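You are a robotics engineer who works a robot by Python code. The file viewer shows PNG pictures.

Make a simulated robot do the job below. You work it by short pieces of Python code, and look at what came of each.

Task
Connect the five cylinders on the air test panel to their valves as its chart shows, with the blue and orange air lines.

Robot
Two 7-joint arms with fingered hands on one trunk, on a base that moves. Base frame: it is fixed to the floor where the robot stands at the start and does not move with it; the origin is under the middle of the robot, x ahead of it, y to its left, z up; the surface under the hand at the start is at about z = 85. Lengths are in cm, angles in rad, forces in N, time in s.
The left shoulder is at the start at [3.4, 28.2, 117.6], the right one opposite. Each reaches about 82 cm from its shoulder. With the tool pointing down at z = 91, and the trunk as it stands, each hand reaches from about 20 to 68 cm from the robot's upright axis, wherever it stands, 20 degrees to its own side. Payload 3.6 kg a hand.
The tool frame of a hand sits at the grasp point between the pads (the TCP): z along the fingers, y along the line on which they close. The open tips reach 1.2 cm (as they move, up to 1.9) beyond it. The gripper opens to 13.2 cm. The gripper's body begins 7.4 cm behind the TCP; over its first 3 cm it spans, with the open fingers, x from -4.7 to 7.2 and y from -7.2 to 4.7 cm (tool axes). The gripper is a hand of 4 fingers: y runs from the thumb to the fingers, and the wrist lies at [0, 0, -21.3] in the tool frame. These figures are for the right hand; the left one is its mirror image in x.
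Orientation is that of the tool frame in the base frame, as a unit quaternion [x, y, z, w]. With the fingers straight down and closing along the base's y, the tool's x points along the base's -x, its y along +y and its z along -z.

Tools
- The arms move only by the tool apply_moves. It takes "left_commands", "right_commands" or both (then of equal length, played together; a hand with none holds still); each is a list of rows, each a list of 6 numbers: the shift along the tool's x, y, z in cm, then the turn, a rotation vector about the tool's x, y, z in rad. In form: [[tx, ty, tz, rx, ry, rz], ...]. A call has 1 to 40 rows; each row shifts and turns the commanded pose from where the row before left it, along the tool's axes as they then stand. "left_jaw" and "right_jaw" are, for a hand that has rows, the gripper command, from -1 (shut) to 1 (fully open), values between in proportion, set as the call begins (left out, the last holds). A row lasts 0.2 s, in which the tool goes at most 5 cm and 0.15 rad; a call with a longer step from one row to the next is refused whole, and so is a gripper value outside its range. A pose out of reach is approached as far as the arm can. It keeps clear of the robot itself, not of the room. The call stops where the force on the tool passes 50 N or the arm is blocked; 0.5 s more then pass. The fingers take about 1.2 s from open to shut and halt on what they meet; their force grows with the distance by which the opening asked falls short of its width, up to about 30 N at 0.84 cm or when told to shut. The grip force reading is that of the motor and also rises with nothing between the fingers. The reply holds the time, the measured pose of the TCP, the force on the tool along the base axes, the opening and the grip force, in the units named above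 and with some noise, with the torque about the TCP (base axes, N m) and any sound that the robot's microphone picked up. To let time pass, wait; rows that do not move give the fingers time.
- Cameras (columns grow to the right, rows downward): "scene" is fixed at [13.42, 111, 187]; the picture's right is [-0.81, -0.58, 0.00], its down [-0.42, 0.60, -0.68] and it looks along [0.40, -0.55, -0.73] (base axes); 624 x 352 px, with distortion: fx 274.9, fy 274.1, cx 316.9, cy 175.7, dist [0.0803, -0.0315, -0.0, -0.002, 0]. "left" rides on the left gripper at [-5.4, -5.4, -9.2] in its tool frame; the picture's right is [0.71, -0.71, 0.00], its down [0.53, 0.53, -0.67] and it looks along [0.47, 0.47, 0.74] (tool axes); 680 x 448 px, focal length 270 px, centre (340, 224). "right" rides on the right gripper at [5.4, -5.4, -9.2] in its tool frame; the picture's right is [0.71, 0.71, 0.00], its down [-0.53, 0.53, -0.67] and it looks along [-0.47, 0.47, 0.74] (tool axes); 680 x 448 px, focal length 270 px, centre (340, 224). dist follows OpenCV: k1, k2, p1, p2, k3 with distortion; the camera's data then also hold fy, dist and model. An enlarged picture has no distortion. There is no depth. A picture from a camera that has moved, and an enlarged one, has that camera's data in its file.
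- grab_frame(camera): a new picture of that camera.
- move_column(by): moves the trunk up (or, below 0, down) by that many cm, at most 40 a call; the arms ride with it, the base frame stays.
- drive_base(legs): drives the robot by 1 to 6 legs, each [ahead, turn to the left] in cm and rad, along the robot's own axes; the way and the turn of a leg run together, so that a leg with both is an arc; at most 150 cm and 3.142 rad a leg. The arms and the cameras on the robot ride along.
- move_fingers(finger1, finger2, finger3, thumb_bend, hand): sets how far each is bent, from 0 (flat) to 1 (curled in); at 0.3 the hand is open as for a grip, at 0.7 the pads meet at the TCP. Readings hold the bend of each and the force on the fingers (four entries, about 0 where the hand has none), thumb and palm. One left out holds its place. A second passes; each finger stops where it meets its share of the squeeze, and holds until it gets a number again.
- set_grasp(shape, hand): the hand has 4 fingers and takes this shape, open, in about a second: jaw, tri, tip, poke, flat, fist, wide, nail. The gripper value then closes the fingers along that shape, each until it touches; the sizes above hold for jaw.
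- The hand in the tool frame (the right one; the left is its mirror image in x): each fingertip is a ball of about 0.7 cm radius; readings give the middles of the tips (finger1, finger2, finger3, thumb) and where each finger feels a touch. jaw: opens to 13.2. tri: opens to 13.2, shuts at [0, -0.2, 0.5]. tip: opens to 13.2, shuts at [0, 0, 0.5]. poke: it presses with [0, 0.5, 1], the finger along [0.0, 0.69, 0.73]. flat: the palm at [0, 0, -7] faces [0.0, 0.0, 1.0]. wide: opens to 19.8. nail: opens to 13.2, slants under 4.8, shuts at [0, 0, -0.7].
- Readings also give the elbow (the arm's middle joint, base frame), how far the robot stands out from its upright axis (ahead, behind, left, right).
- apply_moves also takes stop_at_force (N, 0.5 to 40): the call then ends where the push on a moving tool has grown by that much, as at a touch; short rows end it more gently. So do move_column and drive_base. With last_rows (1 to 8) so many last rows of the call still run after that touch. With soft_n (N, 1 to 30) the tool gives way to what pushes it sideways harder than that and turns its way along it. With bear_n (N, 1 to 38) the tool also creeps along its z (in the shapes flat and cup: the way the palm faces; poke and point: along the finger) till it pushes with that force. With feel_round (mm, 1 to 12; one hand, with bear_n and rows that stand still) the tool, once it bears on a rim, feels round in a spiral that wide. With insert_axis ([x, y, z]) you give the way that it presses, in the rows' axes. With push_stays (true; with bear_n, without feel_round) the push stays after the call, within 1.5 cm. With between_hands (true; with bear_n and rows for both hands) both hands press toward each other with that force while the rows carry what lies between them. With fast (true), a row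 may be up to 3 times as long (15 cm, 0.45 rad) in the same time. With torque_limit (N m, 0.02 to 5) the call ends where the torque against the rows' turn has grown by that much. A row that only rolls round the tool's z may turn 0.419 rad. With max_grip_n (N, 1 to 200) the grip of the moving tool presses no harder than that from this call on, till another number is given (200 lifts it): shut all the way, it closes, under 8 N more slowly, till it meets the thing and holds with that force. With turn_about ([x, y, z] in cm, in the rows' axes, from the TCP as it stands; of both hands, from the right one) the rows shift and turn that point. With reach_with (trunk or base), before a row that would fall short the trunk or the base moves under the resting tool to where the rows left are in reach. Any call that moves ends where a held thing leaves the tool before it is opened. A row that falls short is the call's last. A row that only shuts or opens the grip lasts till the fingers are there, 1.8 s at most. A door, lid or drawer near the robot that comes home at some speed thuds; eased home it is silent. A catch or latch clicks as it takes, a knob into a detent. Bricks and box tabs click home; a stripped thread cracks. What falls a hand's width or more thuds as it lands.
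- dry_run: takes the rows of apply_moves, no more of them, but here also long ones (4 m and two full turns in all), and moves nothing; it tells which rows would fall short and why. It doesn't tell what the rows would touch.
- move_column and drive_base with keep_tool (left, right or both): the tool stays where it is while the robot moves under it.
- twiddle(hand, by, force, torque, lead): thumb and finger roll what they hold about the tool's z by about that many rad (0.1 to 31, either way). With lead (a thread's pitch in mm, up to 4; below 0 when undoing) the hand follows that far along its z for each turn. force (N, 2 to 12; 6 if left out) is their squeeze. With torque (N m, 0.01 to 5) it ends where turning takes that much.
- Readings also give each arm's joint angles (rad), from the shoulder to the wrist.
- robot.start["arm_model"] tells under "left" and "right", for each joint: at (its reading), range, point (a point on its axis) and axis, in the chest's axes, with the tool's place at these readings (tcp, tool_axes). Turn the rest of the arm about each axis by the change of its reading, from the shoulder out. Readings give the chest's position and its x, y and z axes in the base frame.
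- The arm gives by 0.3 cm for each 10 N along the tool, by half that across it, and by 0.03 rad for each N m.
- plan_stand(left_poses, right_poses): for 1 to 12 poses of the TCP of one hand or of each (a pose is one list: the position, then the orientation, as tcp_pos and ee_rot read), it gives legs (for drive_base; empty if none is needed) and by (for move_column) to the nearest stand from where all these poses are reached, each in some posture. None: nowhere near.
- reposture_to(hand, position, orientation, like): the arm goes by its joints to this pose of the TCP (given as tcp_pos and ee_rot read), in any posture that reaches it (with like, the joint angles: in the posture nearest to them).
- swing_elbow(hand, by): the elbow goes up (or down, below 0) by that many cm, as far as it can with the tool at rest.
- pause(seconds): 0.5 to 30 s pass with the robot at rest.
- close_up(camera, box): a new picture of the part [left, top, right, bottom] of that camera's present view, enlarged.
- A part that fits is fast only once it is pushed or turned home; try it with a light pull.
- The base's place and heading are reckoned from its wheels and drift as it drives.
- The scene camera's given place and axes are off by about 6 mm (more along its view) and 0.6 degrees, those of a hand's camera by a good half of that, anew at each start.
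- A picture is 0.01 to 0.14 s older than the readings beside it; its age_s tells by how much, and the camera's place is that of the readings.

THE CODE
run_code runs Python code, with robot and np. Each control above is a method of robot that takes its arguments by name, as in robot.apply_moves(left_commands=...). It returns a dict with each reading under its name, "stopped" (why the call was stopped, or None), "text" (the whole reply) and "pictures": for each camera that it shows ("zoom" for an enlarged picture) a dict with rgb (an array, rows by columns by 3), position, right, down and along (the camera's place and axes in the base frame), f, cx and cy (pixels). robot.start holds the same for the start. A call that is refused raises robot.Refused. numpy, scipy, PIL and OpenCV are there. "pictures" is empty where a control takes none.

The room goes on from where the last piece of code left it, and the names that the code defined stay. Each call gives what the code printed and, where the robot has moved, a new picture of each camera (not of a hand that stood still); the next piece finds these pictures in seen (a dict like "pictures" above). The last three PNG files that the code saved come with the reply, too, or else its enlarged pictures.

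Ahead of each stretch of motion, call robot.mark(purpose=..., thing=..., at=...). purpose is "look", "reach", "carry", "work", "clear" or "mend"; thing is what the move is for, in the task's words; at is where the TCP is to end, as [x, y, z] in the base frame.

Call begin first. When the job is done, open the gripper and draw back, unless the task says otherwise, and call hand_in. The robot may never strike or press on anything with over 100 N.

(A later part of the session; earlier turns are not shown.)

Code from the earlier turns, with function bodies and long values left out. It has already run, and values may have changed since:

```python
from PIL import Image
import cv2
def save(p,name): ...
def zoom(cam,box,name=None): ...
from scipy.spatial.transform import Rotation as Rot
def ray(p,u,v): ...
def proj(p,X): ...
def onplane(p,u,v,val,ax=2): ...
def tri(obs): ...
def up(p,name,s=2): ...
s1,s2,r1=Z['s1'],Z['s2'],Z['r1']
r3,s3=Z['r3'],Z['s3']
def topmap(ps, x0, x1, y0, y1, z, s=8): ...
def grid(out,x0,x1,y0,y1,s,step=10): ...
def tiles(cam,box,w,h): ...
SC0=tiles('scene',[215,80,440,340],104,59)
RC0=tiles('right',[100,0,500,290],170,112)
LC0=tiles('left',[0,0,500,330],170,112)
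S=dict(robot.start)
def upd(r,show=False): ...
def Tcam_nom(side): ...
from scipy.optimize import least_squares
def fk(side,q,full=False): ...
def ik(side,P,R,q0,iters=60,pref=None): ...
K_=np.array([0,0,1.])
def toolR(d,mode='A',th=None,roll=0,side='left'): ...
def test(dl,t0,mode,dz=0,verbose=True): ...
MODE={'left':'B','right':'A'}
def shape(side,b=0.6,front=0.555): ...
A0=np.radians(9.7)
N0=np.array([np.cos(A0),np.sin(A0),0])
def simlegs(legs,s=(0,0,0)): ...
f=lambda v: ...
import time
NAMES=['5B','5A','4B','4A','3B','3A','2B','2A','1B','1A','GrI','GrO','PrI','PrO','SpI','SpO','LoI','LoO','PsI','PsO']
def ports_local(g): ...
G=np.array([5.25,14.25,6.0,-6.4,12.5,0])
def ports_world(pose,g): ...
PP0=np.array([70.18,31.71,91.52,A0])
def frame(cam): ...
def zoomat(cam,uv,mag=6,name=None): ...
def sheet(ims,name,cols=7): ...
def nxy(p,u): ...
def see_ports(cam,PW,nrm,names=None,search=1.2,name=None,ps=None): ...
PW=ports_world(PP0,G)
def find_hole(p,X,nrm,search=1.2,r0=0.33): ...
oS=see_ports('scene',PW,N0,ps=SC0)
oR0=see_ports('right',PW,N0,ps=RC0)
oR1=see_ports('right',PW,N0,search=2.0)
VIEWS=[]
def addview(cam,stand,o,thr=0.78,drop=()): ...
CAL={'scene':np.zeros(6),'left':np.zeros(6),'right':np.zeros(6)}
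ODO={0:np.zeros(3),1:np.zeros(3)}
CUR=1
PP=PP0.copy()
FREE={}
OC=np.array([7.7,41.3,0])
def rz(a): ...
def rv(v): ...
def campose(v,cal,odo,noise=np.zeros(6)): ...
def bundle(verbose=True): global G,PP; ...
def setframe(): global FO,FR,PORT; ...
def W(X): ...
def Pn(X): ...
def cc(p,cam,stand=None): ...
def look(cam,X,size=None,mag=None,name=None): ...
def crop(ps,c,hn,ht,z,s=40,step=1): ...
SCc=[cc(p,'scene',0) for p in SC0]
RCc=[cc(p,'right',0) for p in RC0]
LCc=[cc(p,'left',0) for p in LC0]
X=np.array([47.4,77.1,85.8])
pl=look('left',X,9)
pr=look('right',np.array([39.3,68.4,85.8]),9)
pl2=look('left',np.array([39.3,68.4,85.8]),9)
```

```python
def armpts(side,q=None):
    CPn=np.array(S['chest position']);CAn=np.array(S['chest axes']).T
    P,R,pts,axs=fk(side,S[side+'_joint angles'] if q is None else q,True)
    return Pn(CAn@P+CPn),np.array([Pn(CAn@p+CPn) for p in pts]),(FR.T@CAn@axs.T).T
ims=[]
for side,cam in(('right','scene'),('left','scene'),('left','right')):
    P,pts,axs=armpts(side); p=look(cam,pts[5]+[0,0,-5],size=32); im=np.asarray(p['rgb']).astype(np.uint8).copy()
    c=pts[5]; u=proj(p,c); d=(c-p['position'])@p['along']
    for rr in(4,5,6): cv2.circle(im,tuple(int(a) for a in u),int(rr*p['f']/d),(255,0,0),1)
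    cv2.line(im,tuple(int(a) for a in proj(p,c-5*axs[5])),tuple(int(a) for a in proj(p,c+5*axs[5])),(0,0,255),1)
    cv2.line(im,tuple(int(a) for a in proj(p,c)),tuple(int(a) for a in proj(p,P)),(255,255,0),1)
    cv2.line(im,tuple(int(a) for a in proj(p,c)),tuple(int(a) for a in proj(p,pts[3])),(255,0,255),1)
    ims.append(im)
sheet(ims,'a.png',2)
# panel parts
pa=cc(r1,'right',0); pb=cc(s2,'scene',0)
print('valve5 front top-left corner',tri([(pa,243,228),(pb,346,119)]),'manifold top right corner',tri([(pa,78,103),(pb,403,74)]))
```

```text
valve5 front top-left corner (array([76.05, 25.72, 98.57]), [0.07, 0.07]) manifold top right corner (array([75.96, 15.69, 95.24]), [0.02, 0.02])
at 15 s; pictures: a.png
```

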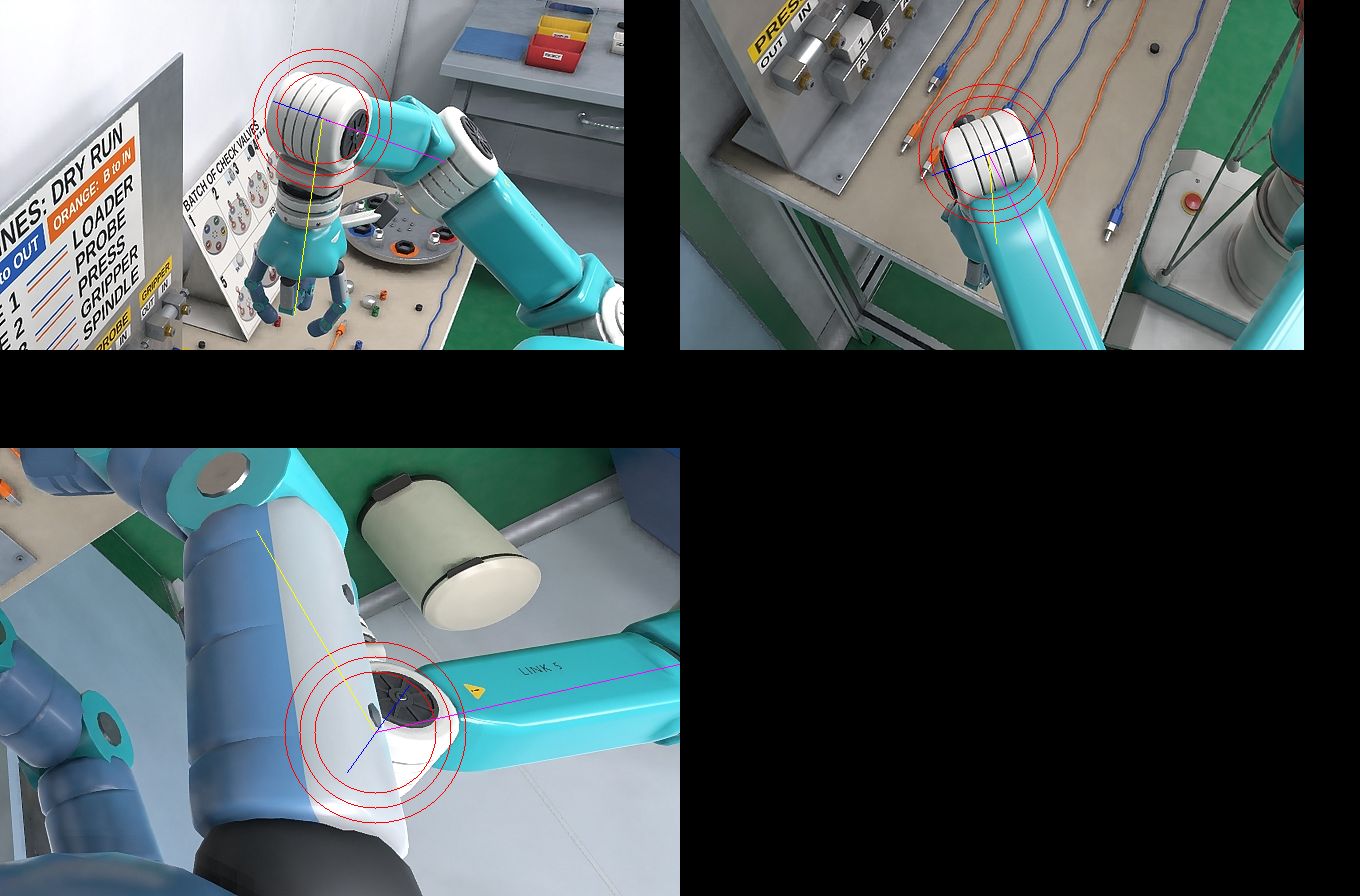

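```python
from scipy.interpolate import PchipInterpolator
from scipy.spatial.transform import RotationSpline, Slerp
TH=np.radians(42); ZG=0.5
CMD={}
def meas(side):
    R=FR.T@Rot.from_quat(S[side+'_ee_rot']).as_matrix(); return Pn(S[side+'_tcp_pos'])+ZG*R[:,2],R
def sync(side): CMD[side]=(np.array(S[side+'_tcp_pos'],float),Rot.from_quat(S[side+'_ee_rot']).as_matrix())
def cmd(side):
    P,R=CMD[side]; R=FR.T@R; return Pn(P)+ZG*R[:,2],R
for s in('left','right'): sync(s)
def curve(side,wps,vs,ws):
    P0,R0=cmd(side); Ps=[P0]+[np.array(w[0],float) for w in wps]; Rs=[R0]
    for w in wps: Rs.append(Rs[-1] if w[1] is None else w[1])
    k=[0]
    for i in range(1,len(Ps)): k.append(k[-1]+max(np.hypot(np.linalg.norm(Ps[i]-Ps[i-1])/vs,np.linalg.norm(Rot.from_matrix(Rs[i]@Rs[i-1].T).as_rotvec())/ws*.7),np.linalg.norm(Rot.from_matrix(Rs[i]@Rs[i-1].T).as_rotvec())/ws,1e-3))
    return np.array(k),np.array(Ps),Rs
def mkinterp(k,Ps,Rs):
    fp=PchipInterpolator(k,Ps); q=[Rot.from_matrix(R).as_quat() for R in Rs]
    for i in range(1,len(q)):
        if q[i]@q[i-1]<0: q[i]=-q[i]
    fq=PchipInterpolator(k,np.array(q)); return lambda s:(fp(s),Rot.from_quat(fq(s)).as_matrix())
def prof(n):
    v=np.minimum(1,np.minimum((np.arange(n)+1)/2.5,(n-np.arange(n))/2.5)); return np.cumsum(v)/v.sum()
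def plan(left=None,right=None,vs=4.2,ws=0.13,lock=False):
    cs={s:curve(s,w,vs,ws) for s,w in(('left',left),('right',right)) if w}
    if lock:
        dk=np.max([np.diff(c[0]) for c in cs.values()],0); k=np.r_[0,np.cumsum(dk)]; cs={s:(k,c[1],c[2]) for s,c in cs.items()}
    n=max(1,int(np.ceil(max(c[0][-1] for c in cs.values()))))
    fs={s:mkinterp(*c) for s,c in cs.items()}
    while True:
        out={};tr={};ok=True
        for s,c in cs.items():
            P,R=CMD[s]; rows=[];T=[]
            for u in prof(n):
                g,Rg=fs[s](u*c[0][-1]); Pw=W(g-ZG*Rg[:,2]); Rw=FR@Rg
                d=R.T@(Pw-P); w=Rot.from_matrix(R.T@Rw).as_rotvec()
                if np.linalg.norm(d)>min(4.9,vs*1.15) or np.linalg.norm(w)>min(.147,ws*1.15): ok=False
                rows.append([float(a) for a in np.r_[d,w]]); P,R=Pw,Rw; T.append((P,R))
            out[s]=rows;tr[s]=T
        if ok: return out,tr
        n+=1
def dry(left=None,right=None,**k):
    out,tr=plan(left,right,**k); n=len(next(iter(out.values())))
    r=robot.dry_run(**{s+'_commands':v[:40] for s,v in out.items()}); print(n,'rows;',r['text'][:700]); return out,tr
def status(sides=('left','right')):
    for s in sides:
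        g,R=meas(s); gc,Rc=cmd(s)
        print(s,'G',g,'err',g-gc,'rot',np.round(Rot.from_matrix(R@Rc.T).as_rotvec(),3).tolist(),'F',FR.T@np.array(S[s+'_contact_force']),'q',S[s+'_joint angles'],'ff',S[s+'_finger forces'],'bend',S[s+'_bend'])
def extra(r):
    keys=('clock','left_','right_','trunk travel','robot x','stands out','chest ')
    t=[l for l in r['text'].split('\n') if l.strip() and not l.startswith(keys)]
    if t: print('  >>',' | '.join(t))
def go(left=None,right=None,vs=4.2,ws=0.13,lock=False,hold=0,quiet=False,**kw):
    out,tr=plan(left,right,vs,ws,lock); n=len(next(iter(out.values())))
    for i in range(0,n,40 if n<=40 else int(np.ceil(n/np.ceil(n/40)))):
        m=40 if n<=40 else int(np.ceil(n/np.ceil(n/40)))
        a={s+'_commands':v[i:i+m]+([[0.]*6]*hold if i+m>=n else []) for s,v in out.items()}
        r=upd(robot.apply_moves(**a,**kw)); extra(r)
        if r['stopped']:
            print('STOPPED',r['stopped'])
            for s in out: sync(s)
            break
        for s in out: CMD[s]=tr[s][min(i+m,n)-1]
    if not quiet: status(list(out))
    return r
DT=np.array([0,1.,0]); DN=np.array([1.,0,0])
RL_A=toolR(DT,'A'); RR_A=toolR(-DT,'A')
print(meas('left'),meas('right'))
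R0=meas('left')[1]
wl=[([56,73,99],rz(np.pi/2)@R0@Rot.from_rotvec([0,0,0]).as_matrix()),([64,65.5,96],rz(-0.45)@toolR(DT,'A',th=0.55)),([68,63.8,92],RL_A)]
wr=[([58,20,110],toolR(-DT,'A',th=0.45)),([68,6.9,92],RR_A)]
o=dry(wl,wr)
```

```text
(array([48.72, 80.94, 98.68]), array([[-1.  , -0.01, -0.  ],
       [-0.01,  1.  ,  0.  ],
       [ 0.  ,  0.  , -1.  ]])) (array([ 49.24,  42.57, 133.38]), array([[-1.  , -0.01, -0.  ],
       [-0.01,  1.  ,  0.  ],
       [ 0.  ,  0.  , -1.  ]]))
28 rows; every row is in reach
left fingertips at the last pose, as now bent (base frame): [[54.2, 73.5, 91.9], [57.5, 72.3, 90.3], [56.0, 70.8, 95.1], [57.0, 75.7, 93.4]]
right fingertips at the last pose, as now bent (base frame): [[63.7, 17.2, 91.9], [65.7, 19.2, 96.2], [68.3, 18.0, 91.9], [66.3, 15.3, 94.0]]
at 15 s; pictures: scene
```

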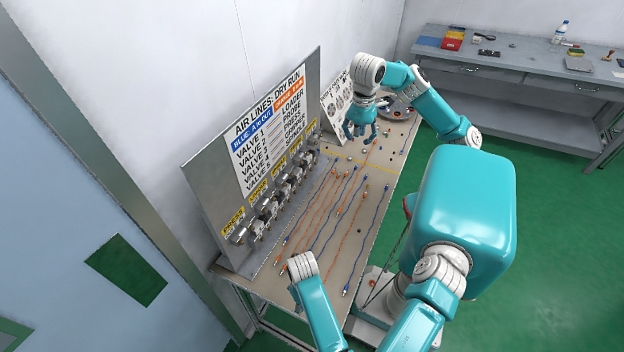

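```python
def bend_r(r): return 0.3+(7.3-r)/16.5
def names(side):
    if MODE[side]=='A': return ('finger1','finger3'),'thumb_bend','finger2'
    return ('thumb_bend','finger2'),'finger1','finger3'
def fingers(side,**kw):
    r=upd(robot.move_fingers(hand=side,**{k:float(v) for k,v in kw.items()})); extra(r)
    print(side,r[side+'_bend'],r[side+'_fingertips'],r[side+'_finger forces'],'F',FR.T@np.array(r[side+'_contact_force']),r['stopped']); return r
def mark(purpose,thing,G): robot.mark(purpose=purpose,thing=thing,at=[round(float(a),1) for a in W(G)])
MODE['left']='A'
mark('reach','blue air line',[69,59.5,85.7])
fingers('left',finger1=0.68,finger3=bend_r(1.95),thumb_bend=bend_r(2.75),finger2=1.0)
wl[-1]=([67.5,63.8,92],RL_A); wr[-1]=([67.5,6.9,92],RR_A)
r=go(wl,wr); print(S['left_elbow'],S['right_elbow'],S['chest position'],S['left_fingertips'])
```

```text
left [0.68, 0.78, 0.84, 0.57] [[-1.09, 0.05, 0.56], [-0.02, -0.23, -0.6], [-0.51, -0.04, -1.69], [0.02, -2.77, 0.51]] [0.0, 0.0, 0.0, 0.0, 0.2, 0.0] F [-0.31 -0.05 -0.9 ] None
  >> left joints allow a turn about the tool's z of: [5.585, -0.524] | right joints allow a turn about the tool's z of: [3.491, -2.269]
left G [67.54 63.81 91.91] err [ 0.04  0.01 -0.09] rot [0.002, 0.001, 0.004] F [ 1.54  0.77 -0.4 ] q [1.524, 0.464, -1.632, 1.162, -1.841, 1.841, 2.553] ff [0.1, 0.0, 0.1, 0.0, 0.1, 0.0] bend [0.68, 0.78, 0.84, 0.57]
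right G [67.57  6.79 91.96] err [ 0.07 -0.11 -0.04] rot [0.005, -0.001, -0.005] F [-0.62  1.21  0.7 ] q [1.686, 0.649, -2.0, 1.326, 1.518, -1.567, -0.586] ff [0.1, 0.2, 0.0, 0.1, 0.1, 0.0] bend [0.6, 1.0, 0.6, 0.55]
[37.84, 77.27, 117.46] [47.7, 12.87, 123.65] [8.22, 41.38, 117.27] [[-1.01, 0.01, 0.5], [0.0, -0.33, -0.54], [-0.46, 0.0, -1.73], [0.02, -2.77, 0.51]]
at 22 s; pictures: scene, right, left
```

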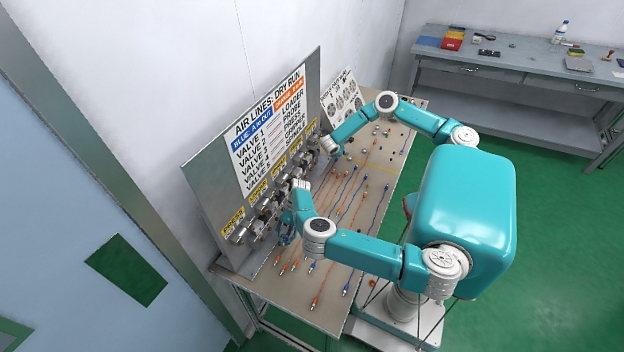

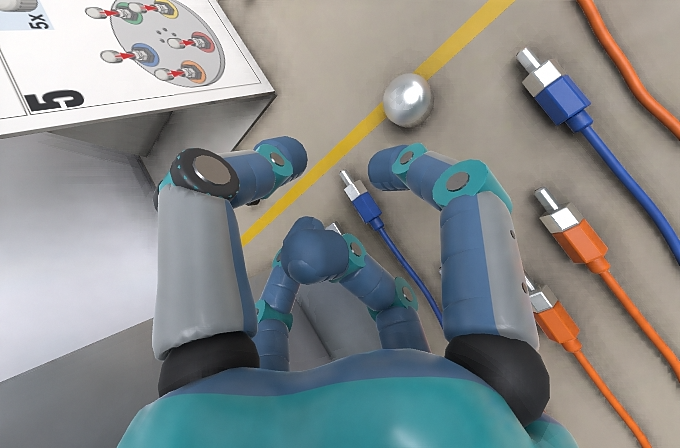

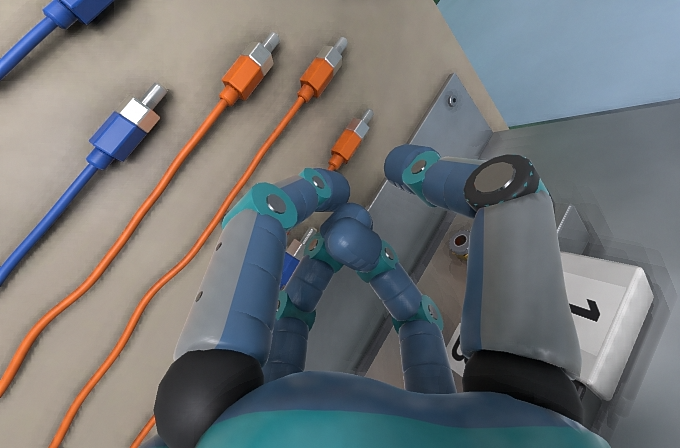

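```python
mark('mend','blue air line (left hand shape)',cmd('left')[0])
fingers('left',finger1=0.63,finger2=0.6,finger3=bend_r(1.95))
fingers('left',finger2=1.0)
print(robot.dry_run(left_commands=[[0,0,0,0,0,0]])['text'])
```

```text
left [0.63, 0.6, 0.64, 0.57] [[-1.77, -0.04, 0.53], [-0.06, 2.33, 0.45], [1.81, 0.02, 0.44], [0.02, -2.77, 0.51]] [0.0, 0.0, 0.0, 0.0, 0.0, 0.1] F [-0.86  0.34  0.5 ] None
left [0.63, 0.92, 0.62, 0.57] [[-1.77, -0.04, 0.53], [0.02, -1.63, -2.45], [1.92, -0.05, 0.56], [0.02, -2.77, 0.51]] [0.0, 0.1, 0.0, 0.1, 0.1, 0.1] F [ 0.07 -0.21  0.  ] None
every row is in reach
left fingertips at the last pose, as now bent (base frame): [[54.9, 73.6, 91.9], [56.8, 73.2, 95.2], [58.6, 74.2, 91.9], [56.4, 76.0, 93.7]]
at 25 s; pictures: scene, left
```

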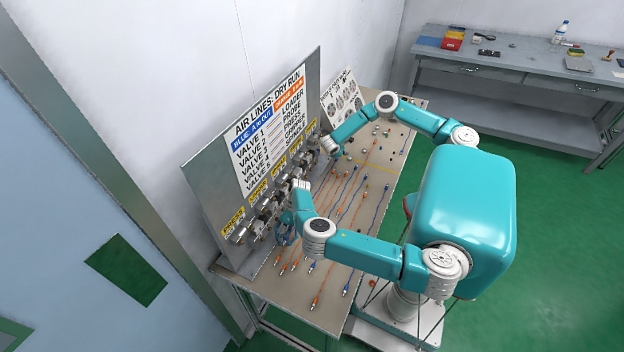

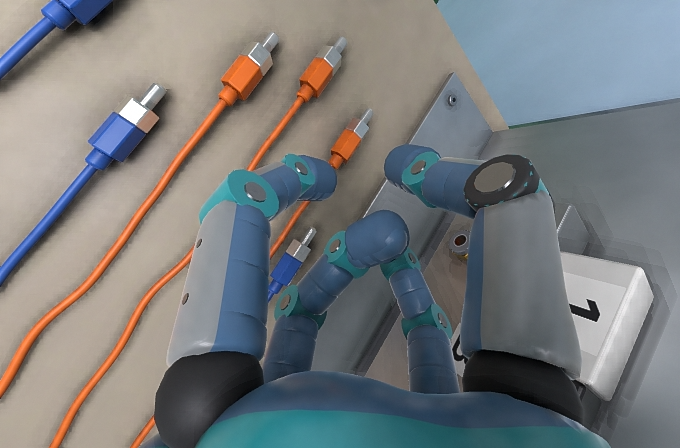

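```python
from scipy.optimize import minimize
SEG=dict(s1=1.25,s2=2.27,s3=4.12,s4=4.92,rs=0.28,R=0.75,rb=0.41)
def plug_axes(d,roll,upv=K_):
    d=d/np.linalg.norm(d); e2=upv-d*(upv@d); e2/=np.linalg.norm(e2); e1=np.cross(e2,d)
    return d,np.cos(roll)*e1+np.sin(roll)*e2,-np.sin(roll)*e1+np.cos(roll)*e2
def plug_edges(tip,d,roll,C,g=None,upv=K_):
    g=g or SEG; d,e1,e2=plug_axes(d,roll,upv); B=np.stack([-d,e1,e2],1); c=(C-tip)@B   # local: s,u,v
    A=[];Bq=[];Wt=[]
    ang=np.arange(7)*np.pi/3; V=g['R']*np.stack([np.cos(ang),np.sin(ang)],1); nr=np.stack([np.cos(ang+np.pi/6),np.sin(ang+np.pi/6)],1)[:6]
    vis=nr@c[1:]>g['R']*.866
    for i in range(6):
        if vis[i] or vis[i-1]:
            w=1. if vis[i]!=vis[i-1] else .5
            for a,b in((g['s1']+.08,g['s2']),(g['s2'],(g['s2']+g['s3'])/2),((g['s2']+g['s3'])/2,g['s3']-.08)): A.append([a,*V[i]]);Bq.append([b,*V[i]]);Wt.append(w)
        for s,ok in((g['s1'],vis[i] or c[0]<g['s1']),(g['s2'],vis[i]),(g['s3'],vis[i] or c[0]>g['s3'])):
            if ok: A.append([s,*V[i]]);Bq.append([s,*V[i+1]]);Wt.append(.8)
    a0=np.arctan2(c[2],c[1]); rc=np.hypot(c[1],c[2]); sl=(c[0]-2.5)/rc
    for r,sa,sb,w,se in((g['rs'],.08,g['s1']-max(0,sl)*.7,2.,0.03),(g['rb'],g['s3']+max(0,-sl)*.7,g['s4']-.08,.7,g['s4'])):
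        da=np.arccos(min(1,r/rc))
        if sb>sa:
            for sg in(-1,1): q=r*np.array([np.cos(a0+sg*da),np.sin(a0+sg*da)]); A.append([sa,*q]);Bq.append([sb,*q]);Wt.append(w)
        far=(c[0]<0) if se<1 else (c[0]>se)
        an=a0+(np.pi if far else 0)+np.linspace(-1.2,1.2,4); q=r*.92*np.stack([np.cos(an),np.sin(an)],1)
        for i in range(3): A.append([se,*q[i]]);Bq.append([se,*q[i+1]]);Wt.append(w*.35)
    return np.array(A)@B.T+tip,np.array(Bq)@B.T+tip,np.array(Wt)
def prep(p,sig):
    im=cv2.GaussianBlur(np.sqrt(np.asarray(p['rgb']).astype(np.float32)),(0,0),sig)
    return np.concatenate([cv2.Sobel(im,cv2.CV_32F,1,0)*sig/8,cv2.Sobel(im,cv2.CV_32F,0,1)*sig/8],2)
def colmask(p,col):
    im=np.asarray(p['rgb']).astype(np.float32)+8; R_,G_,B_=im[...,0],im[...,1],im[...,2]
    m=np.clip((R_/B_-1.7)/.4,0,1) if col=='o' else np.clip((B_/G_-1.55)/.2,0,1)
    return m
FRs=np.linspace(.1,.9,6)[:,None,None]
def bil(im,uv):
    H,W_=im.shape[:2]; x=np.clip(uv[:,0]-.5,0,W_-1.001); y=np.clip(uv[:,1]-.5,0,H-1.001); i=x.astype(int); j=y.astype(int); a=(x-i);b=(y-j)
    if im.ndim==3: a=a[:,None];b=b[:,None]
    return (im[j,i]*(1-a)+im[j,i+1]*a)*(1-b)+(im[j+1,i]*(1-a)+im[j+1,i+1]*a)*b
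def escore(p,Gr,cm,tip,d,roll,g=None,upv=K_,wc=0.):
    A,B,Wt=plug_edges(tip,d,roll,p['position'],g,upv); a=proj(p,A);b=proj(p,B); t=b-a; t/=np.linalg.norm(t,axis=1)[:,None]+1e-9
    uv=(a*(1-FRs)+b*FRs).reshape(-1,2); v=bil(Gr,uv); tt=np.tile(t,(6,1))
    gn=np.linalg.norm(-v[:,:3]*tt[:,1:]+v[:,3:]*tt[:,:1],axis=1); gt=np.linalg.norm(v[:,:3]*tt[:,:1]+v[:,3:]*tt[:,1:],axis=1)
    e=np.sqrt(np.maximum(gn-.7*gt,0)+.02); sc=(e.reshape(6,-1).mean(0)*Wt).sum()/25
    if wc:
        dd=d/np.linalg.norm(d); vv=p['position']-tip; vv=vv-dd*(vv@dd); vv/=np.linalg.norm(vv); ww=np.cross(dd,vv)
        ss=np.array([1.5,1.9,2.1,2.45,2.8,3.4,3.9]); P=(tip-ss[:,None,None]*dd+np.array([[0,.68],[.5,.45],[-.5,.45],[1.,0],[-1.,0]])@np.stack([ww,vv])).reshape(-1,3)
        m=bil(cm,proj(p,P)).reshape(7,5); sc+=wc*(m[3:,:3].mean()-m[:3,:3].mean()-m[:,3:].mean())
    return sc
def fit_generic(ps,col,posef,x0,sd,fine,nrand=250,upv=K_):
    rng=np.random.default_rng(0); cms=[colmask(p,col) for p in ps]; tip0=posef(x0)[0]
    pxs=[p['f']/((tip0-p['position'])@p['along']) for p in ps]
    def mk(sigcm,wc):
        Gs=[prep(p,max(.9,sigcm*k)) for p,k in zip(ps,pxs)]; cs=[cv2.GaussianBlur(c,(0,0),max(.9,sigcm*k)) for c,k in zip(cms,pxs)]
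        return lambda x:-sum(escore(p,Gr,c,*posef(x),upv=upv,wc=wc) for p,Gr,c in zip(ps,Gs,cs))/len(ps)
    x0=np.array(x0,float); sd=np.array(sd,float); fine=np.array(fine,float)
    def nm(f,x,st,it): return minimize(f,x,method='Nelder-Mead',options=dict(initial_simplex=np.r_[[x],x+np.diag(st)],maxfev=it,xatol=1e-3,fatol=1e-5))
    f=mk(.09,.5); X=np.r_[[x0],x0+rng.normal(size=(nrand,len(x0)))*sd]; v=np.array([f(x) for x in X])
    c=[nm(f,X[i],fine*3,110).x for i in np.argsort(v)[:4]]
    f=mk(.04,.2); c=sorted([nm(f,x,fine*1.5,130) for x in c],key=lambda r:r.fun)[:2]
    f=mk(.018,.1); r=min([nm(f,x.x,fine*.6,170) for x in c],key=lambda r:r.fun)
    return r.x,-r.fun
def overlay(p,tip,d,roll,size=300,upv=K_,half=3.6,txt=''):
    c=tip-2.3*d/np.linalg.norm(d); u=proj(p,c); k=size/(2*half*p['f']/np.linalg.norm(c-p['position'])/ (((c-p['position'])@p['along'])/np.linalg.norm(c-p['position']))**1.5)
    M=np.array([[k,0,size/2-k*u[0]+k*.5-.5],[0,k,size/2-k*u[1]+k*.5-.5]]); im=cv2.warpAffine(np.asarray(p['rgb']).astype(np.uint8),M,(size,size),flags=cv2.INTER_AREA if k<1 else cv2.INTER_CUBIC)
    A,B,_=plug_edges(tip,d,roll,p['position'],upv=upv)
    for a,b in zip(proj(p,A),proj(p,B)): cv2.line(im,tuple((((a-u)*k+size/2-.5)*16).astype(int).tolist()),tuple((((b-u)*k+size/2-.5)*16).astype(int).tolist()),(0,255,0),1,cv2.LINE_AA,4)
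    cv2.putText(im,txt,(3,14),0,.45,(255,255,0),1); return im
ZP=85.35
def fit_table(ps,col,c,yaw,z=None,sd=.5):
    # c: point s=2.27 on the axis (n,t)
    z=ZP if z is None else z
    def posef(x):
        d=np.array([np.cos(x[2]),np.sin(x[2]),0]); return np.array([x[0],x[1],z])+2.27*d,d,0.
    x,sc=fit_generic(ps,col,posef,[c[0],c[1],yaw],[sd,sd,.04],[.06,.06,.03]); return x,sc,posef(x)
h=np.pi/2
PL={'L1':('b',69.05,60.55,h),'L2':('o',67.7,69.7,h),'L3':('o',63.65,71.6,h),'L4':('o',60.55,68.4,h),'L5':('b',58.05,62.0,h),'L6':('o',54.85,38.1,h),'L7':('b',54.15,66.3,h-.06),'L8':('o',47.7,77.5,h),'L9':('b',39.6,68.6,h),
'R1':('b',69.05,5.8,-h),'R2':('o',67.05,14.8,-h),'R3':('o',63.55,16.7,-h),'R4':('o',60.5,13.45,-h),'R5':('b',57.55,7.2,-h),'R6':('o',54.95,-16.7,-h),'R7':('b',50.8,11.5,-h-.06),'R8':('o',47.5,22.4,-h),'R9':('b',39.55,13.6,-h),'L10':('b',39.4,-13.1,h)}
def best_tile(ps,X):
    sc=[np.abs((proj(q,X)-np.array(q['rgb'].shape[1::-1])/2)/np.array(q['rgb'].shape[1::-1])).max() for q in ps]; return ps[int(np.argmin(sc))]
PO={}
def obs_plugs(tag,src,keys,sd=.5):
    ims=[]
    for k in keys:
        col,n,t,yaw=PL[k]; X=np.array([n,t,ZP]); p=look(src,X,8) if isinstance(src,str) else best_tile(src,X)
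        x,sc,pose=fit_table([p],col,(n,t),yaw,sd=sd); PO.setdefault(tag,{})[k]=(p,nxy(p,proj(p,np.r_[x[:2],ZP])),x,sc)
        print(tag,k,x[:2],'yaw %.3f sc %.2f'%(x[2],sc)); ims.append(overlay(p,*pose,size=220,txt=tag+' '+k))
    return ims
t=time.time()
ims=obs_plugs('l2','left',['L1','L2','L3','L4','L5'])+obs_plugs('r2','right',['R1','R4','R5'])
sheet(ims,'a.png',4); print(time.time()-t)
```

```text
l2 L1 [69.97 60.46] yaw 1.595 sc 0.95
l2 L2 [68.69 69.92] yaw 1.547 sc 0.82
l2 L3 [64.37 71.95] yaw 1.556 sc 0.85
l2 L4 [61.12 68.6 ] yaw 1.562 sc 0.92
l2 L5 [58.47 62.  ] yaw 1.553 sc 0.89
r2 R1 [69.07  5.7 ] yaw -1.574 sc 1.04
r2 R4 [60.53 13.39] yaw -1.572 sc 1.02
r2 R5 [57.58  7.07] yaw -1.575 sc 0.97
26.940732955932617
at 25 s; pictures: a.png
```

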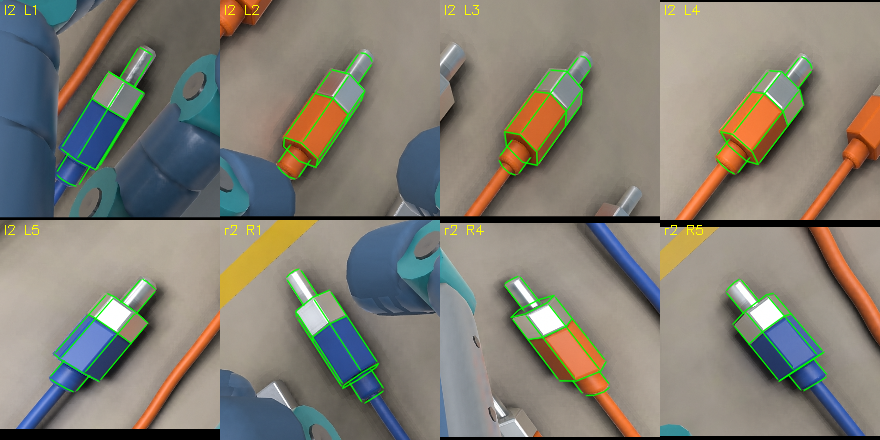

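```python
ims=obs_plugs('s0',SCc,['L1','L2','L3','L4','L5','L6','L7','L8','L9','R1','R2','R3','R4','R5','R6','R7','R8','L10'],sd=.25)
ims+=obs_plugs('r0',RCc,['R1','R2','R3','R4','R5','R6','R7','R8','R9','L10','L6'],sd=.25)
ims+=obs_plugs('l0',LCc,['L3','L4','L5','L7'],sd=.6)
ims+=obs_plugs('l1',[pl],['L8'])+obs_plugs('l1',[pl2],['L9'])+obs_plugs('r1',[pr],['L9'])
sheet([cv2.resize(i,(150,150),interpolation=cv2.INTER_AREA) for i in ims],'a.png',9)
oL=see_ports('left',{k:W(v) for k,v in PORT.items()},FR[:,0],names=['1A','1B'],name='b.png')
```

```text
s0 L1 [69.1  60.69] yaw 1.571 sc 0.98
s0 L2 [67.8  69.68] yaw 1.548 sc 1.02
s0 L3 [63.69 71.61] yaw 1.563 sc 1.06
s0 L4 [60.61 68.39] yaw 1.563 sc 1.05
s0 L5 [58.11 62.06] yaw 1.551 sc 1.06
s0 L6 [54.92 38.22] yaw 1.567 sc 0.99
s0 L7 [54.19 66.32] yaw 1.499 sc 1.06
s0 L8 [47.71 77.45] yaw 1.552 sc 1.08
s0 L9 [39.57 68.6 ] yaw 1.559 sc 1.09
s0 R1 [69.2   5.73] yaw -1.549 sc 1.03
s0 R2 [67.19 14.74] yaw -1.558 sc 1.01
s0 R3 [63.73 16.65] yaw -1.551 sc 1.06
s0 R4 [60.66 13.43] yaw -1.546 sc 1.01
s0 R5 [57.7   7.11] yaw -1.567 sc 0.97
s0 R6 [ 55.04 -16.72] yaw -1.575 sc 0.90
s0 R7 [50.91 11.46] yaw -1.606 sc 0.98
s0 R8 [47.61 22.49] yaw -1.558 sc 0.98
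s0 L10 [ 39.34 -13.17] yaw 1.563 sc 0.88
r0 R1 [69.2   5.75] yaw -1.547 sc 0.97
r0 R2 [67.15 14.75] yaw -1.559 sc 0.93
r0 R3 [63.7 16.7] yaw -1.543 sc 0.97
r0 R4 [60.6  13.45] yaw -1.562 sc 0.96
r0 R5 [57.67  7.14] yaw -1.575 sc 0.97
r0 R6 [ 55.05 -16.73] yaw -1.562 sc 1.02
r0 R7 [50.87 11.52] yaw -1.612 sc 0.98
r0 R8 [47.58 22.48] yaw -1.569 sc 0.99
r0 R9 [39.57 13.67] yaw -1.559 sc 0.98
r0 L10 [ 39.36 -13.14] yaw 1.552 sc 0.95
r0 L6 [54.92 38.2 ] yaw 1.554 sc 1.00
l0 L3 [63.67 71.93] yaw 1.567 sc 0.99
l0 L4 [60.52 68.67] yaw 1.586 sc 1.02
l0 L5 [58.03 62.27] yaw 1.560 sc 1.04
l0 L7 [54.01 66.65] yaw 1.506 sc 0.89
l1 L8 [47.53 76.81] yaw 1.558 sc 1.06
l1 L9 [39.08 67.71] yaw 1.552 sc 1.13
r1 L9 [39.56 68.72] yaw 1.573 sc 0.94
at 25 s; pictures: a.png, b.png
```

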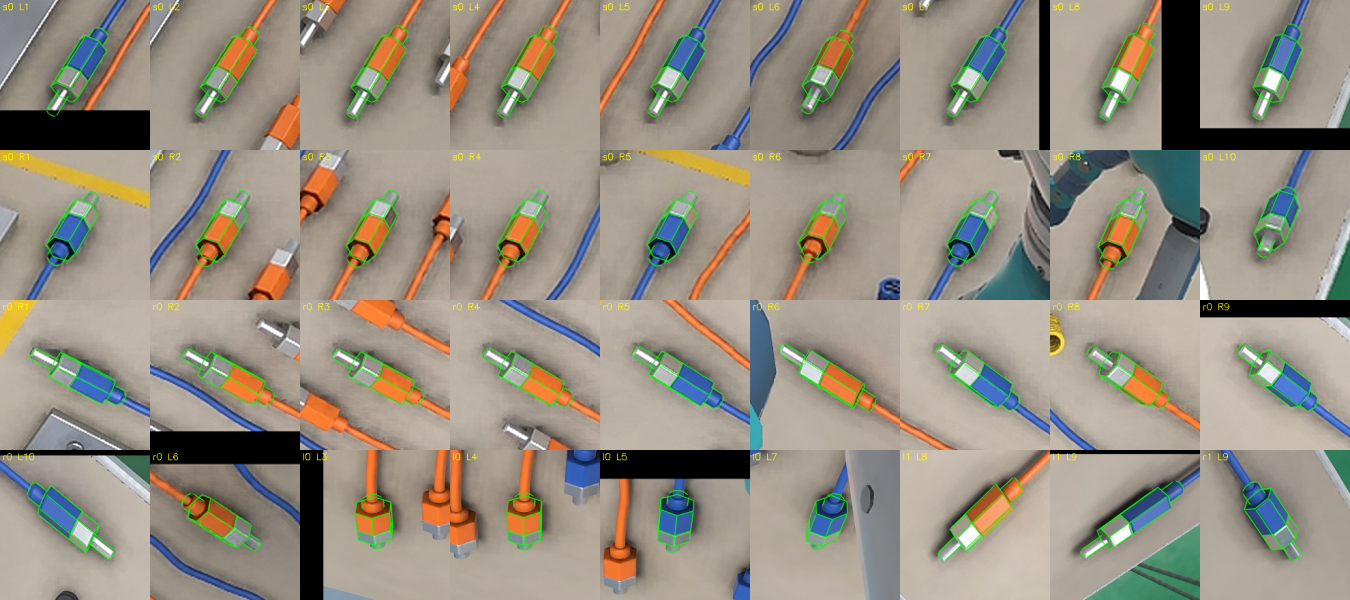

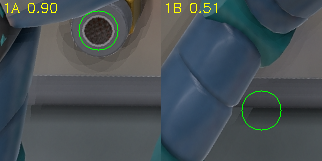

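```python
def Wref(X):
    Rr=rz(PP[3]); return Rr@np.asarray(X,float)+np.r_[PP[:2],0]-Rr@np.array([74.5,19.4,0])
def Pref(X):
    Rr=rz(PP[3]); return Rr.T@(np.asarray(X,float)-np.r_[PP[:2],0])+np.array([74.5,19.4,0])
for k,(c,n,t,y) in PL.items(): FREE[k]=Wref([n,t,ZP])
def addplugs(tag,cam,stand,vi=None):
    ob={k:v[1] for k,v in PO[tag].items()}; raw=next(iter(PO[tag].values()))[0]['raw']
    if vi is not None: VIEWS[vi]['obs'].update(ob)
    else: VIEWS.append(dict(cam=cam,stand=stand,pos=raw['pos'],R=raw['R'],obs=ob))
addplugs('s0','scene',0,0); addplugs('r0','right',0,1); addplugs('r1','right',1,2)
addplugs('l0','left',0); addplugs('l1','left',1); addplugs('l2','left',1); VIEWS[-1]['obs']['1A']=oL[1]['1A'][0]; addplugs('r2','right',1)
bundle(); setframe()
for k in FREE: print(k,Pref(FREE[k]),end='; ')
```

```text
scene 0 38 rms mm 0.13 noise [ 0. -0. -0.] [-0.0, -0.0, 0.0]
right 0 23 rms mm 0.11 noise [ 0.    0.01 -0.01] [-0.0006, 0.0007, 0.0]
right 1 13 rms mm 0.15 noise [ 0.   -0.01  0.01] [0.0004, -0.0005, 0.0001]
left 0 4 rms mm 0.06 noise [-0.  0. -0.] [0.0, -0.0003, 0.0001]
left 1 2 rms mm 0.01 noise [0. 0. 0.] [-0.0, 0.0, 0.0001]
left 1 6 rms mm 0.03 noise [-0.01 -0.01  0.01] [0.0002, -0.0001, -0.0002]
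right 1 3 rms mm 0.05 noise [-0.01  0.   -0.01] [0.0, -0.0002, 0.0]
PP [70.59 30.86 91.98  0.15] 8.72918585515097 G [5.248, 14.199, 5.997, -6.386, 12.494, 0.025]
{'scene': [0.072, -0.625, -0.002, -0.001, -0.002, 0.003], 'left': [-0.42, -0.133, 0.273, 0.002, -0.006, -0.0], 'right': [-0.214, 0.039, -0.077, -0.004, -0.0, 0.003]}
{0: [0.491, 0.375, -0.018], 1: [0.0, 0.0, 0.0]}
L1 [69.09 60.61 85.6 ]; L2 [67.8  69.6  85.69]; L3 [63.69 71.52 85.7 ]; L4 [60.6  68.34 85.69]; L5 [58.11 62.03 85.73]; L6 [54.98 38.21 85.67]; L7 [54.2  66.26 85.73]; L8 [47.78 77.34 85.59]; L9 [39.63 68.52 85.69]; R1 [69.19  5.85 85.67]; R2 [67.19 14.81 85.68]; R3 [63.73 16.73 85.71]; R4 [60.67 13.5  85.66]; R5 [57.73  7.2  85.66]; R6 [ 55.1  -16.61  85.65]; R7 [50.93 11.57 85.7 ]; R8 [47.66 22.53 85.66]; R9 [ 26.3  -13.74 159.15]; L10 [ 39.44 -13.02  85.67];
at 25 s; pictures: none, as the robot has not moved
```

```python
FREE.pop('R9'); VIEWS[1]['obs'].pop('R9'); ZP=85.66
for k in FREE: PL[k]=(PL[k][0],*Pref(FREE[k])[:2],PO['s0'][k][2][2])
PL['R9']=('b',39.62,13.75,-h)
ims=[]
for side in('left','right'):
    g,R=cmd(side); p=look(side,g,9); im=np.asarray(p['rgb']).astype(np.uint8).copy(); T=g-ZG*R[:,2]
    print(side,'cam in tool',R.T@(p['position']-T))
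    for f in S[side+'_fingertips']:
        X=T+R@np.array(f); u=proj(p,X); d=np.linalg.norm(X-p['position']); cv2.circle(im,(int(u[0]),int(u[1])),int(.7*p['f']/d),(0,255,0),1)
    ims.append(im)
sheet(ims,'a.png',2)
```

```text
left cam in tool [-5.62 -4.96 -8.86]
right cam in tool [ 5.18 -5.59 -9.04]
at 25 s; pictures: a.png
```

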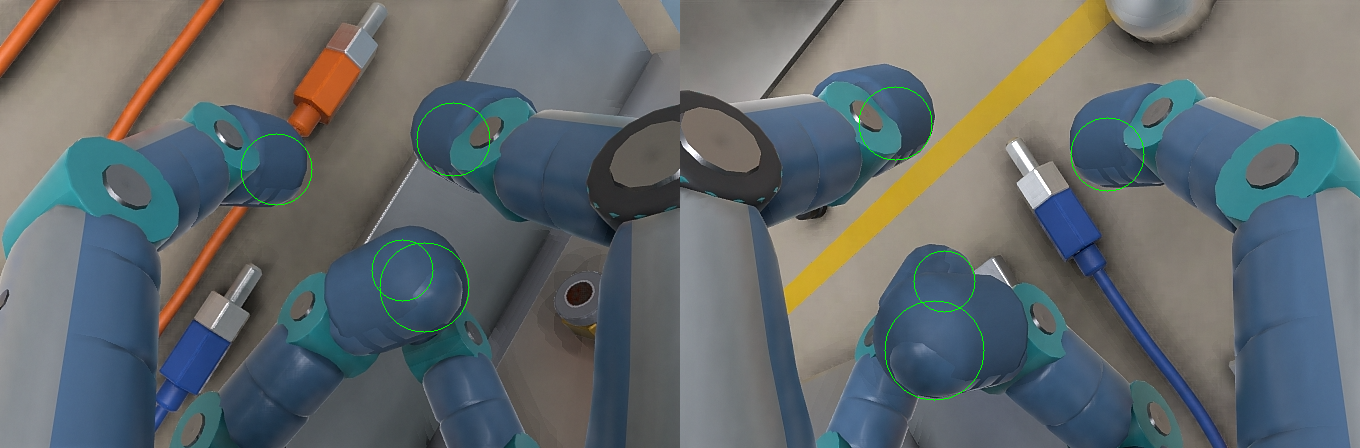

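```python
def intool(p,side):
    g,R=cmd(side); T=g-ZG*R[:,2]; q=dict(p); q['position']=R.T@(p['position']-T)
    for k in('right','down','along'): q[k]=R.T@p[k]
    return q
q=intool(cc(frame('right'),'right'),'right')
for nm,uv,ax,val in(('rear pip',(405,293),0,.8),('rear dip',(357,247),0,.75),('thumb pip',(210,166),0,.85),('thumb dip',(278,157),0,.75),('f1 pip',(457,181),1,-.85),('f1 dip',(407,157),1,-.75)):
    X=onplane(q,*uv,val,ax); s=''
    for th in(42,45,48):
        th=np.radians(th); r=-X[1]; s+=' fwd %.2f up %.2f |'%(r*np.cos(th)+(X[2]-.5)*np.sin(th),r*np.sin(th)-(X[2]-.5)*np.cos(th))
    print(nm,X,s)
```

```text
rear pip [ 0.8   2.21 -3.36]  fwd -4.23 up 1.38 | fwd -4.29 up 1.16 | fwd -4.35 up 0.93 |
rear dip [ 0.75 -0.3  -2.64]  fwd -1.88 up 2.53 | fwd -2.01 up 2.43 | fwd -2.13 up 2.32 |
thumb pip [ 0.85 -5.45 -3.53]  fwd 1.35 up 6.64 | fwd 1.01 up 6.70 | fwd 0.65 up 6.74 |
thumb dip [ 0.75 -3.97 -1.03]  fwd 1.93 up 3.79 | fwd 1.72 up 3.89 | fwd 1.52 up 3.97 |
f1 pip [ 4.62 -0.85 -3.32]  fwd -1.93 up 3.41 | fwd -2.10 up 3.30 | fwd -2.27 up 3.19 |
f1 dip [ 3.65 -0.75 -0.66]  fwd -0.22 up 1.36 | fwd -0.29 up 1.35 | fwd -0.36 up 1.33 |
at 25 s; pictures: none, as the robot has not moved
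```

```python
SP=3.45; RF=3.15
def grasp_pose(k,side,x=None,dn=0,z=None):
    col,n,t,yaw=PL[k]
    if x is not None: n,t,yaw=x
    d=np.array([np.cos(yaw),np.sin(yaw),0]); return np.array([n+dn,t,ZP if z is None else z])-(SP-2.27)*d,toolR(d,MODE[side],side=side)
PL['L1']=('b',69.1,60.6,h); PL['R1']=('b',69.19,5.85,-h+.01)
gR,RgR=grasp_pose('R1','right',dn=-.2); gL,RgL=grasp_pose('L1','left',dn=-.15)
mark('reach','blue air line',gR)
fingers('right',finger1=bend_r(1.9),finger3=bend_r(1.9))
fingers('left',finger1=0.70,finger3=bend_r(1.9),thumb_bend=bend_r(RF))
land=np.array([69.05,64.1,ZP])
r=go([(land+[-.5,0,3.5],RgL),(land+[0,0,1.1],RgL)],[(gR+[-.5,0,3.5],RgR),(gR+[0,0,1.1],RgR)],vs=2.5)
print(S['left_fingertips'],S['right_fingertips'])
sheet([np.asarray(look(s,cmd(s)[0],10)['rgb']).astype(np.uint8) for s in('left','right')],'a.png',2)
```

```text
right [0.62, 1.0, 0.62, 0.55] [[2.16, 0.0, 0.56], [-0.04, -1.75, -3.74], [-2.01, 0.01, 0.53], [0.01, -3.15, 0.57]] [0.1, 0.0, 0.0, 0.0, 0.0, 0.0] F [-0.06 -0.4   0.4 ] None
left [0.7, 1.0, 0.62, 0.55] [[-0.73, 0.01, 0.53], [0.08, -1.74, -3.96], [1.92, -0.05, 0.56], [-0.05, -3.17, 0.49]] [0.0, 0.1, 0.2, 0.0, 0.1, 0.1] F [-0.46  0.27 -0.7 ] None
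  >> left joints allow a turn about the tool's z of: [5.411, -0.524] | right joints allow a turn about the tool's z of: [3.665, -2.269]
left G [69.07 64.16 86.67] err [ 0.02  0.06 -0.09] rot [-0.001, -0.001, 0.006] F [ 0.39  0.55 -0.4 ] q [1.445, 0.351, -1.67, 0.934, -1.895, 1.737, 2.47] ff [0.0, 0.0, 0.0, 0.0, 0.0, 0.0] bend [0.7, 1.0, 0.62, 0.55]
right G [69.02  7.04 86.63] err [ 0.04  0.01 -0.13] rot [0.003, 0.004, -0.001] F [-0.06 -0.4   0.  ] q [1.569, 0.552, -2.002, 1.15, 1.47, -1.508, -0.63] ff [0.0, 0.0, 0.0, 0.1, 0.0, 0.0] bend [0.62, 1.0, 0.62, 0.55]
[[-0.73, 0.01, 0.53], [0.08, -1.74, -3.96], [1.92, -0.05, 0.56], [-0.05, -3.17, 0.49]] [[2.16, 0.0, 0.56], [-0.04, -1.75, -3.74], [-2.01, 0.01, 0.53], [0.01, -3.15, 0.57]]
at 28 s; pictures: scene, right, left, a.png
```

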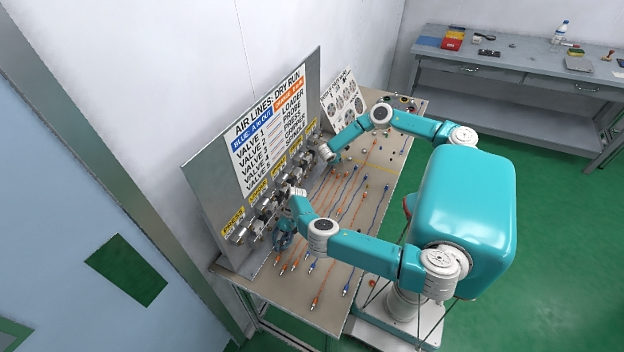

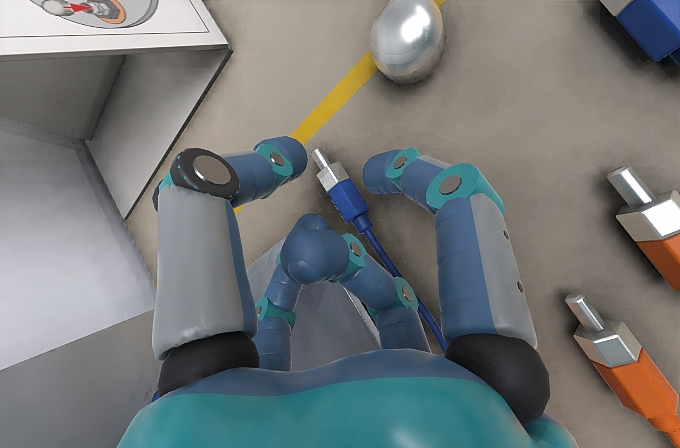

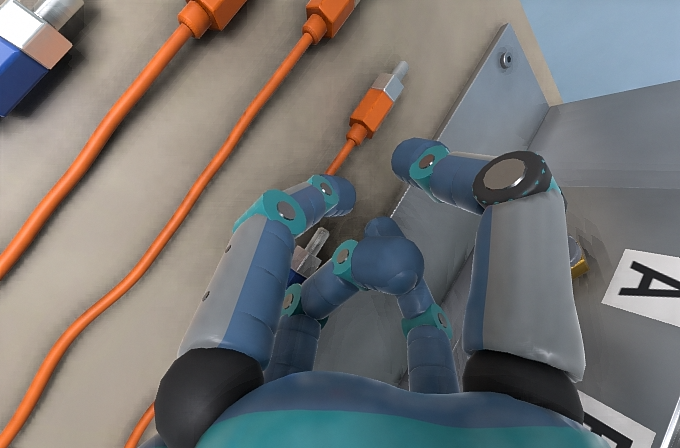

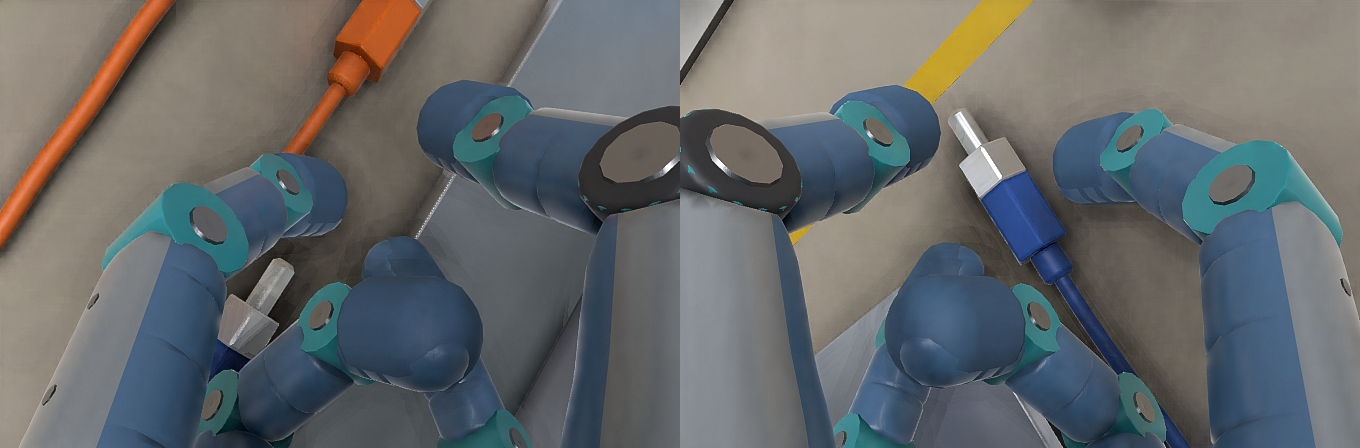

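```python
mark('reach','blue air line',gR)
r=go(None,[(gR+[0,0,-.2],None)],vs=.4,stop_at_force=2.5); print(r['text'][-400:] if r['stopped'] else '')
mark('reach','blue air line',land)
Rl=toolR(DT,'A',th=np.radians(35))
r=go([(land+[0,0,.6],Rl),(land+[0,0,-.1],Rl)],None,vs=.4,ws=.08,stop_at_force=2.5); print(r['text'])
```

```text
>> right joints allow a turn about the tool's z of: [3.665, -2.269] | stopped in row 4 (right hand): the force on the tool changed by as much as was asked; the commanded pose now lies on the row's line, as far along as the tool got
STOPPED stopped in row 4 (right hand): the force on the tool changed by as much as was asked; the commanded pose now lies on the row's line, as far along as the tool got
right G [69.02  6.97 85.93] err [0. 0. 0.] rot [0.0, 0.0, 0.0] F [-0.14  0.43  0.6 ] q [1.555, 0.545, -2.0, 1.14, 1.459, -1.499, -0.628] ff [0.0, 0.0, 0.0, 0.1, 0.1, 0.0] bend [0.62, 1.0, 0.62, 0.55]
t (down, up): [-45.0, 22.6]
robot x, y, heading: [7.69, 41.31, 0.165]
stands out: [60.9, 26.0, 35.5, 40.8]
chest position: [8.22, 41.39, 117.27]
chest axes: [[0.9865, 0.1623, -0.0218], [-0.1623, 0.9867, -0.0001], [0.0215, 0.0036, 0.9998]]
stopped in row 4 (right hand): the force on the tool changed by as much as was asked; the commanded pose now lies on the row's line, as far along as the tool got
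  >> left joints allow a turn about the tool's z of: [5.411, -0.524] | stopped in row 4 (left hand): the force on the tool changed by as much as was asked; the commanded pose now lies on the row's line, as far along as the tool got
STOPPED stopped in row 4 (left hand): the force on the tool changed by as much as was asked; the commanded pose now lies on the row's line, as far along as the tool got
left G [69.01 64.04 85.88] err [0. 0. 0.] rot [0.0, 0.0, 0.0] F [-0.4  -0.65  0.3 ] q [1.428, 0.426, -1.616, 1.012, -1.866, 1.667, 2.473] ff [0.7, 0.0, 0.2, 0.0, 0.1, 0.0] bend [0.7, 1.0, 0.62, 0.55]
clock: 30.3
left_tcp_pos: [58.43, 73.87, 86.29]
left_ee_rot: [0.951, 0.076, -0.023, -0.297]
left_contact_force: [-0.3, -0.7, 0.3]
left_wrist_torque: [0.0, 0.07, 0.0]
left_grip_width: 1.73
left_grip_force: 0.6
left_shape: fingers
left_bend: [0.7, 1.0, 0.62, 0.55]
left_finger forces: [0.7, 0.0, 0.2, 0.0, 0.1, 0.0]
left_fingertips: [[-0.57, -0.04, 0.48], [0.08, -1.74, -3.96], [2.06, 0.05, 0.59], [-0.05, -3.17, 0.49]]
left_touch: [[-0.58, 0.39, 1.37], -, -, -]
left_joint angles: [1.428, 0.426, -1.616, 1.012, -1.866, 1.667, 2.473]
left_elbow: [37.85, 76.87, 114.09]
right_tcp_pos: [67.01, 18.05, 86.31]
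right_ee_rot: [-0.075, 0.931, -0.356, 0.028]
right_contact_force: [-0.3, 0.4, -1.0]
right_wrist_torque: [0.0, 0.02, 0.0]
right_grip_width: 2.21
right_grip_force: 0.0
right_shape: fingers
right_bend: [0.62, 1.0, 0.62, 0.55]
right_finger forces: [0.0, 0.0, 0.0, 0.0, 0.0, 0.1]
right_fingertips: [[1.84, 0.08, 0.45], [-0.04, -1.75, -3.74], [-2.01, 0.01, 0.53], [0.01, -3.15, 0.57]]
right_joint angles: [1.555, 0.545, -2.0, 1.14, 1.459, -1.501, -0.628]
right_elbow: [48.04, 14.37, 118.24]
left joints allow a turn about the tool's z of: [5.411, -0.524]
trunk travel left (down, up): [-45.0, 22.6]
robot x, y, heading: [7.69, 41.31, 0.165]
stands out: [60.9, 26.0, 37.8, 40.8]
chest position: [8.22, 41.37, 117.27]
chest axes: [[0.9865, 0.1623, -0.0218], [-0.1624, 0.9867, 0.0001], [0.0215, 0.0035, 0.9998]]
stopped in row 4 (left hand): the force on the tool changed by as much as was asked; the commanded pose now lies on the row's line, as far along as the tool got
at 30 s; pictures: scene, right, left
```

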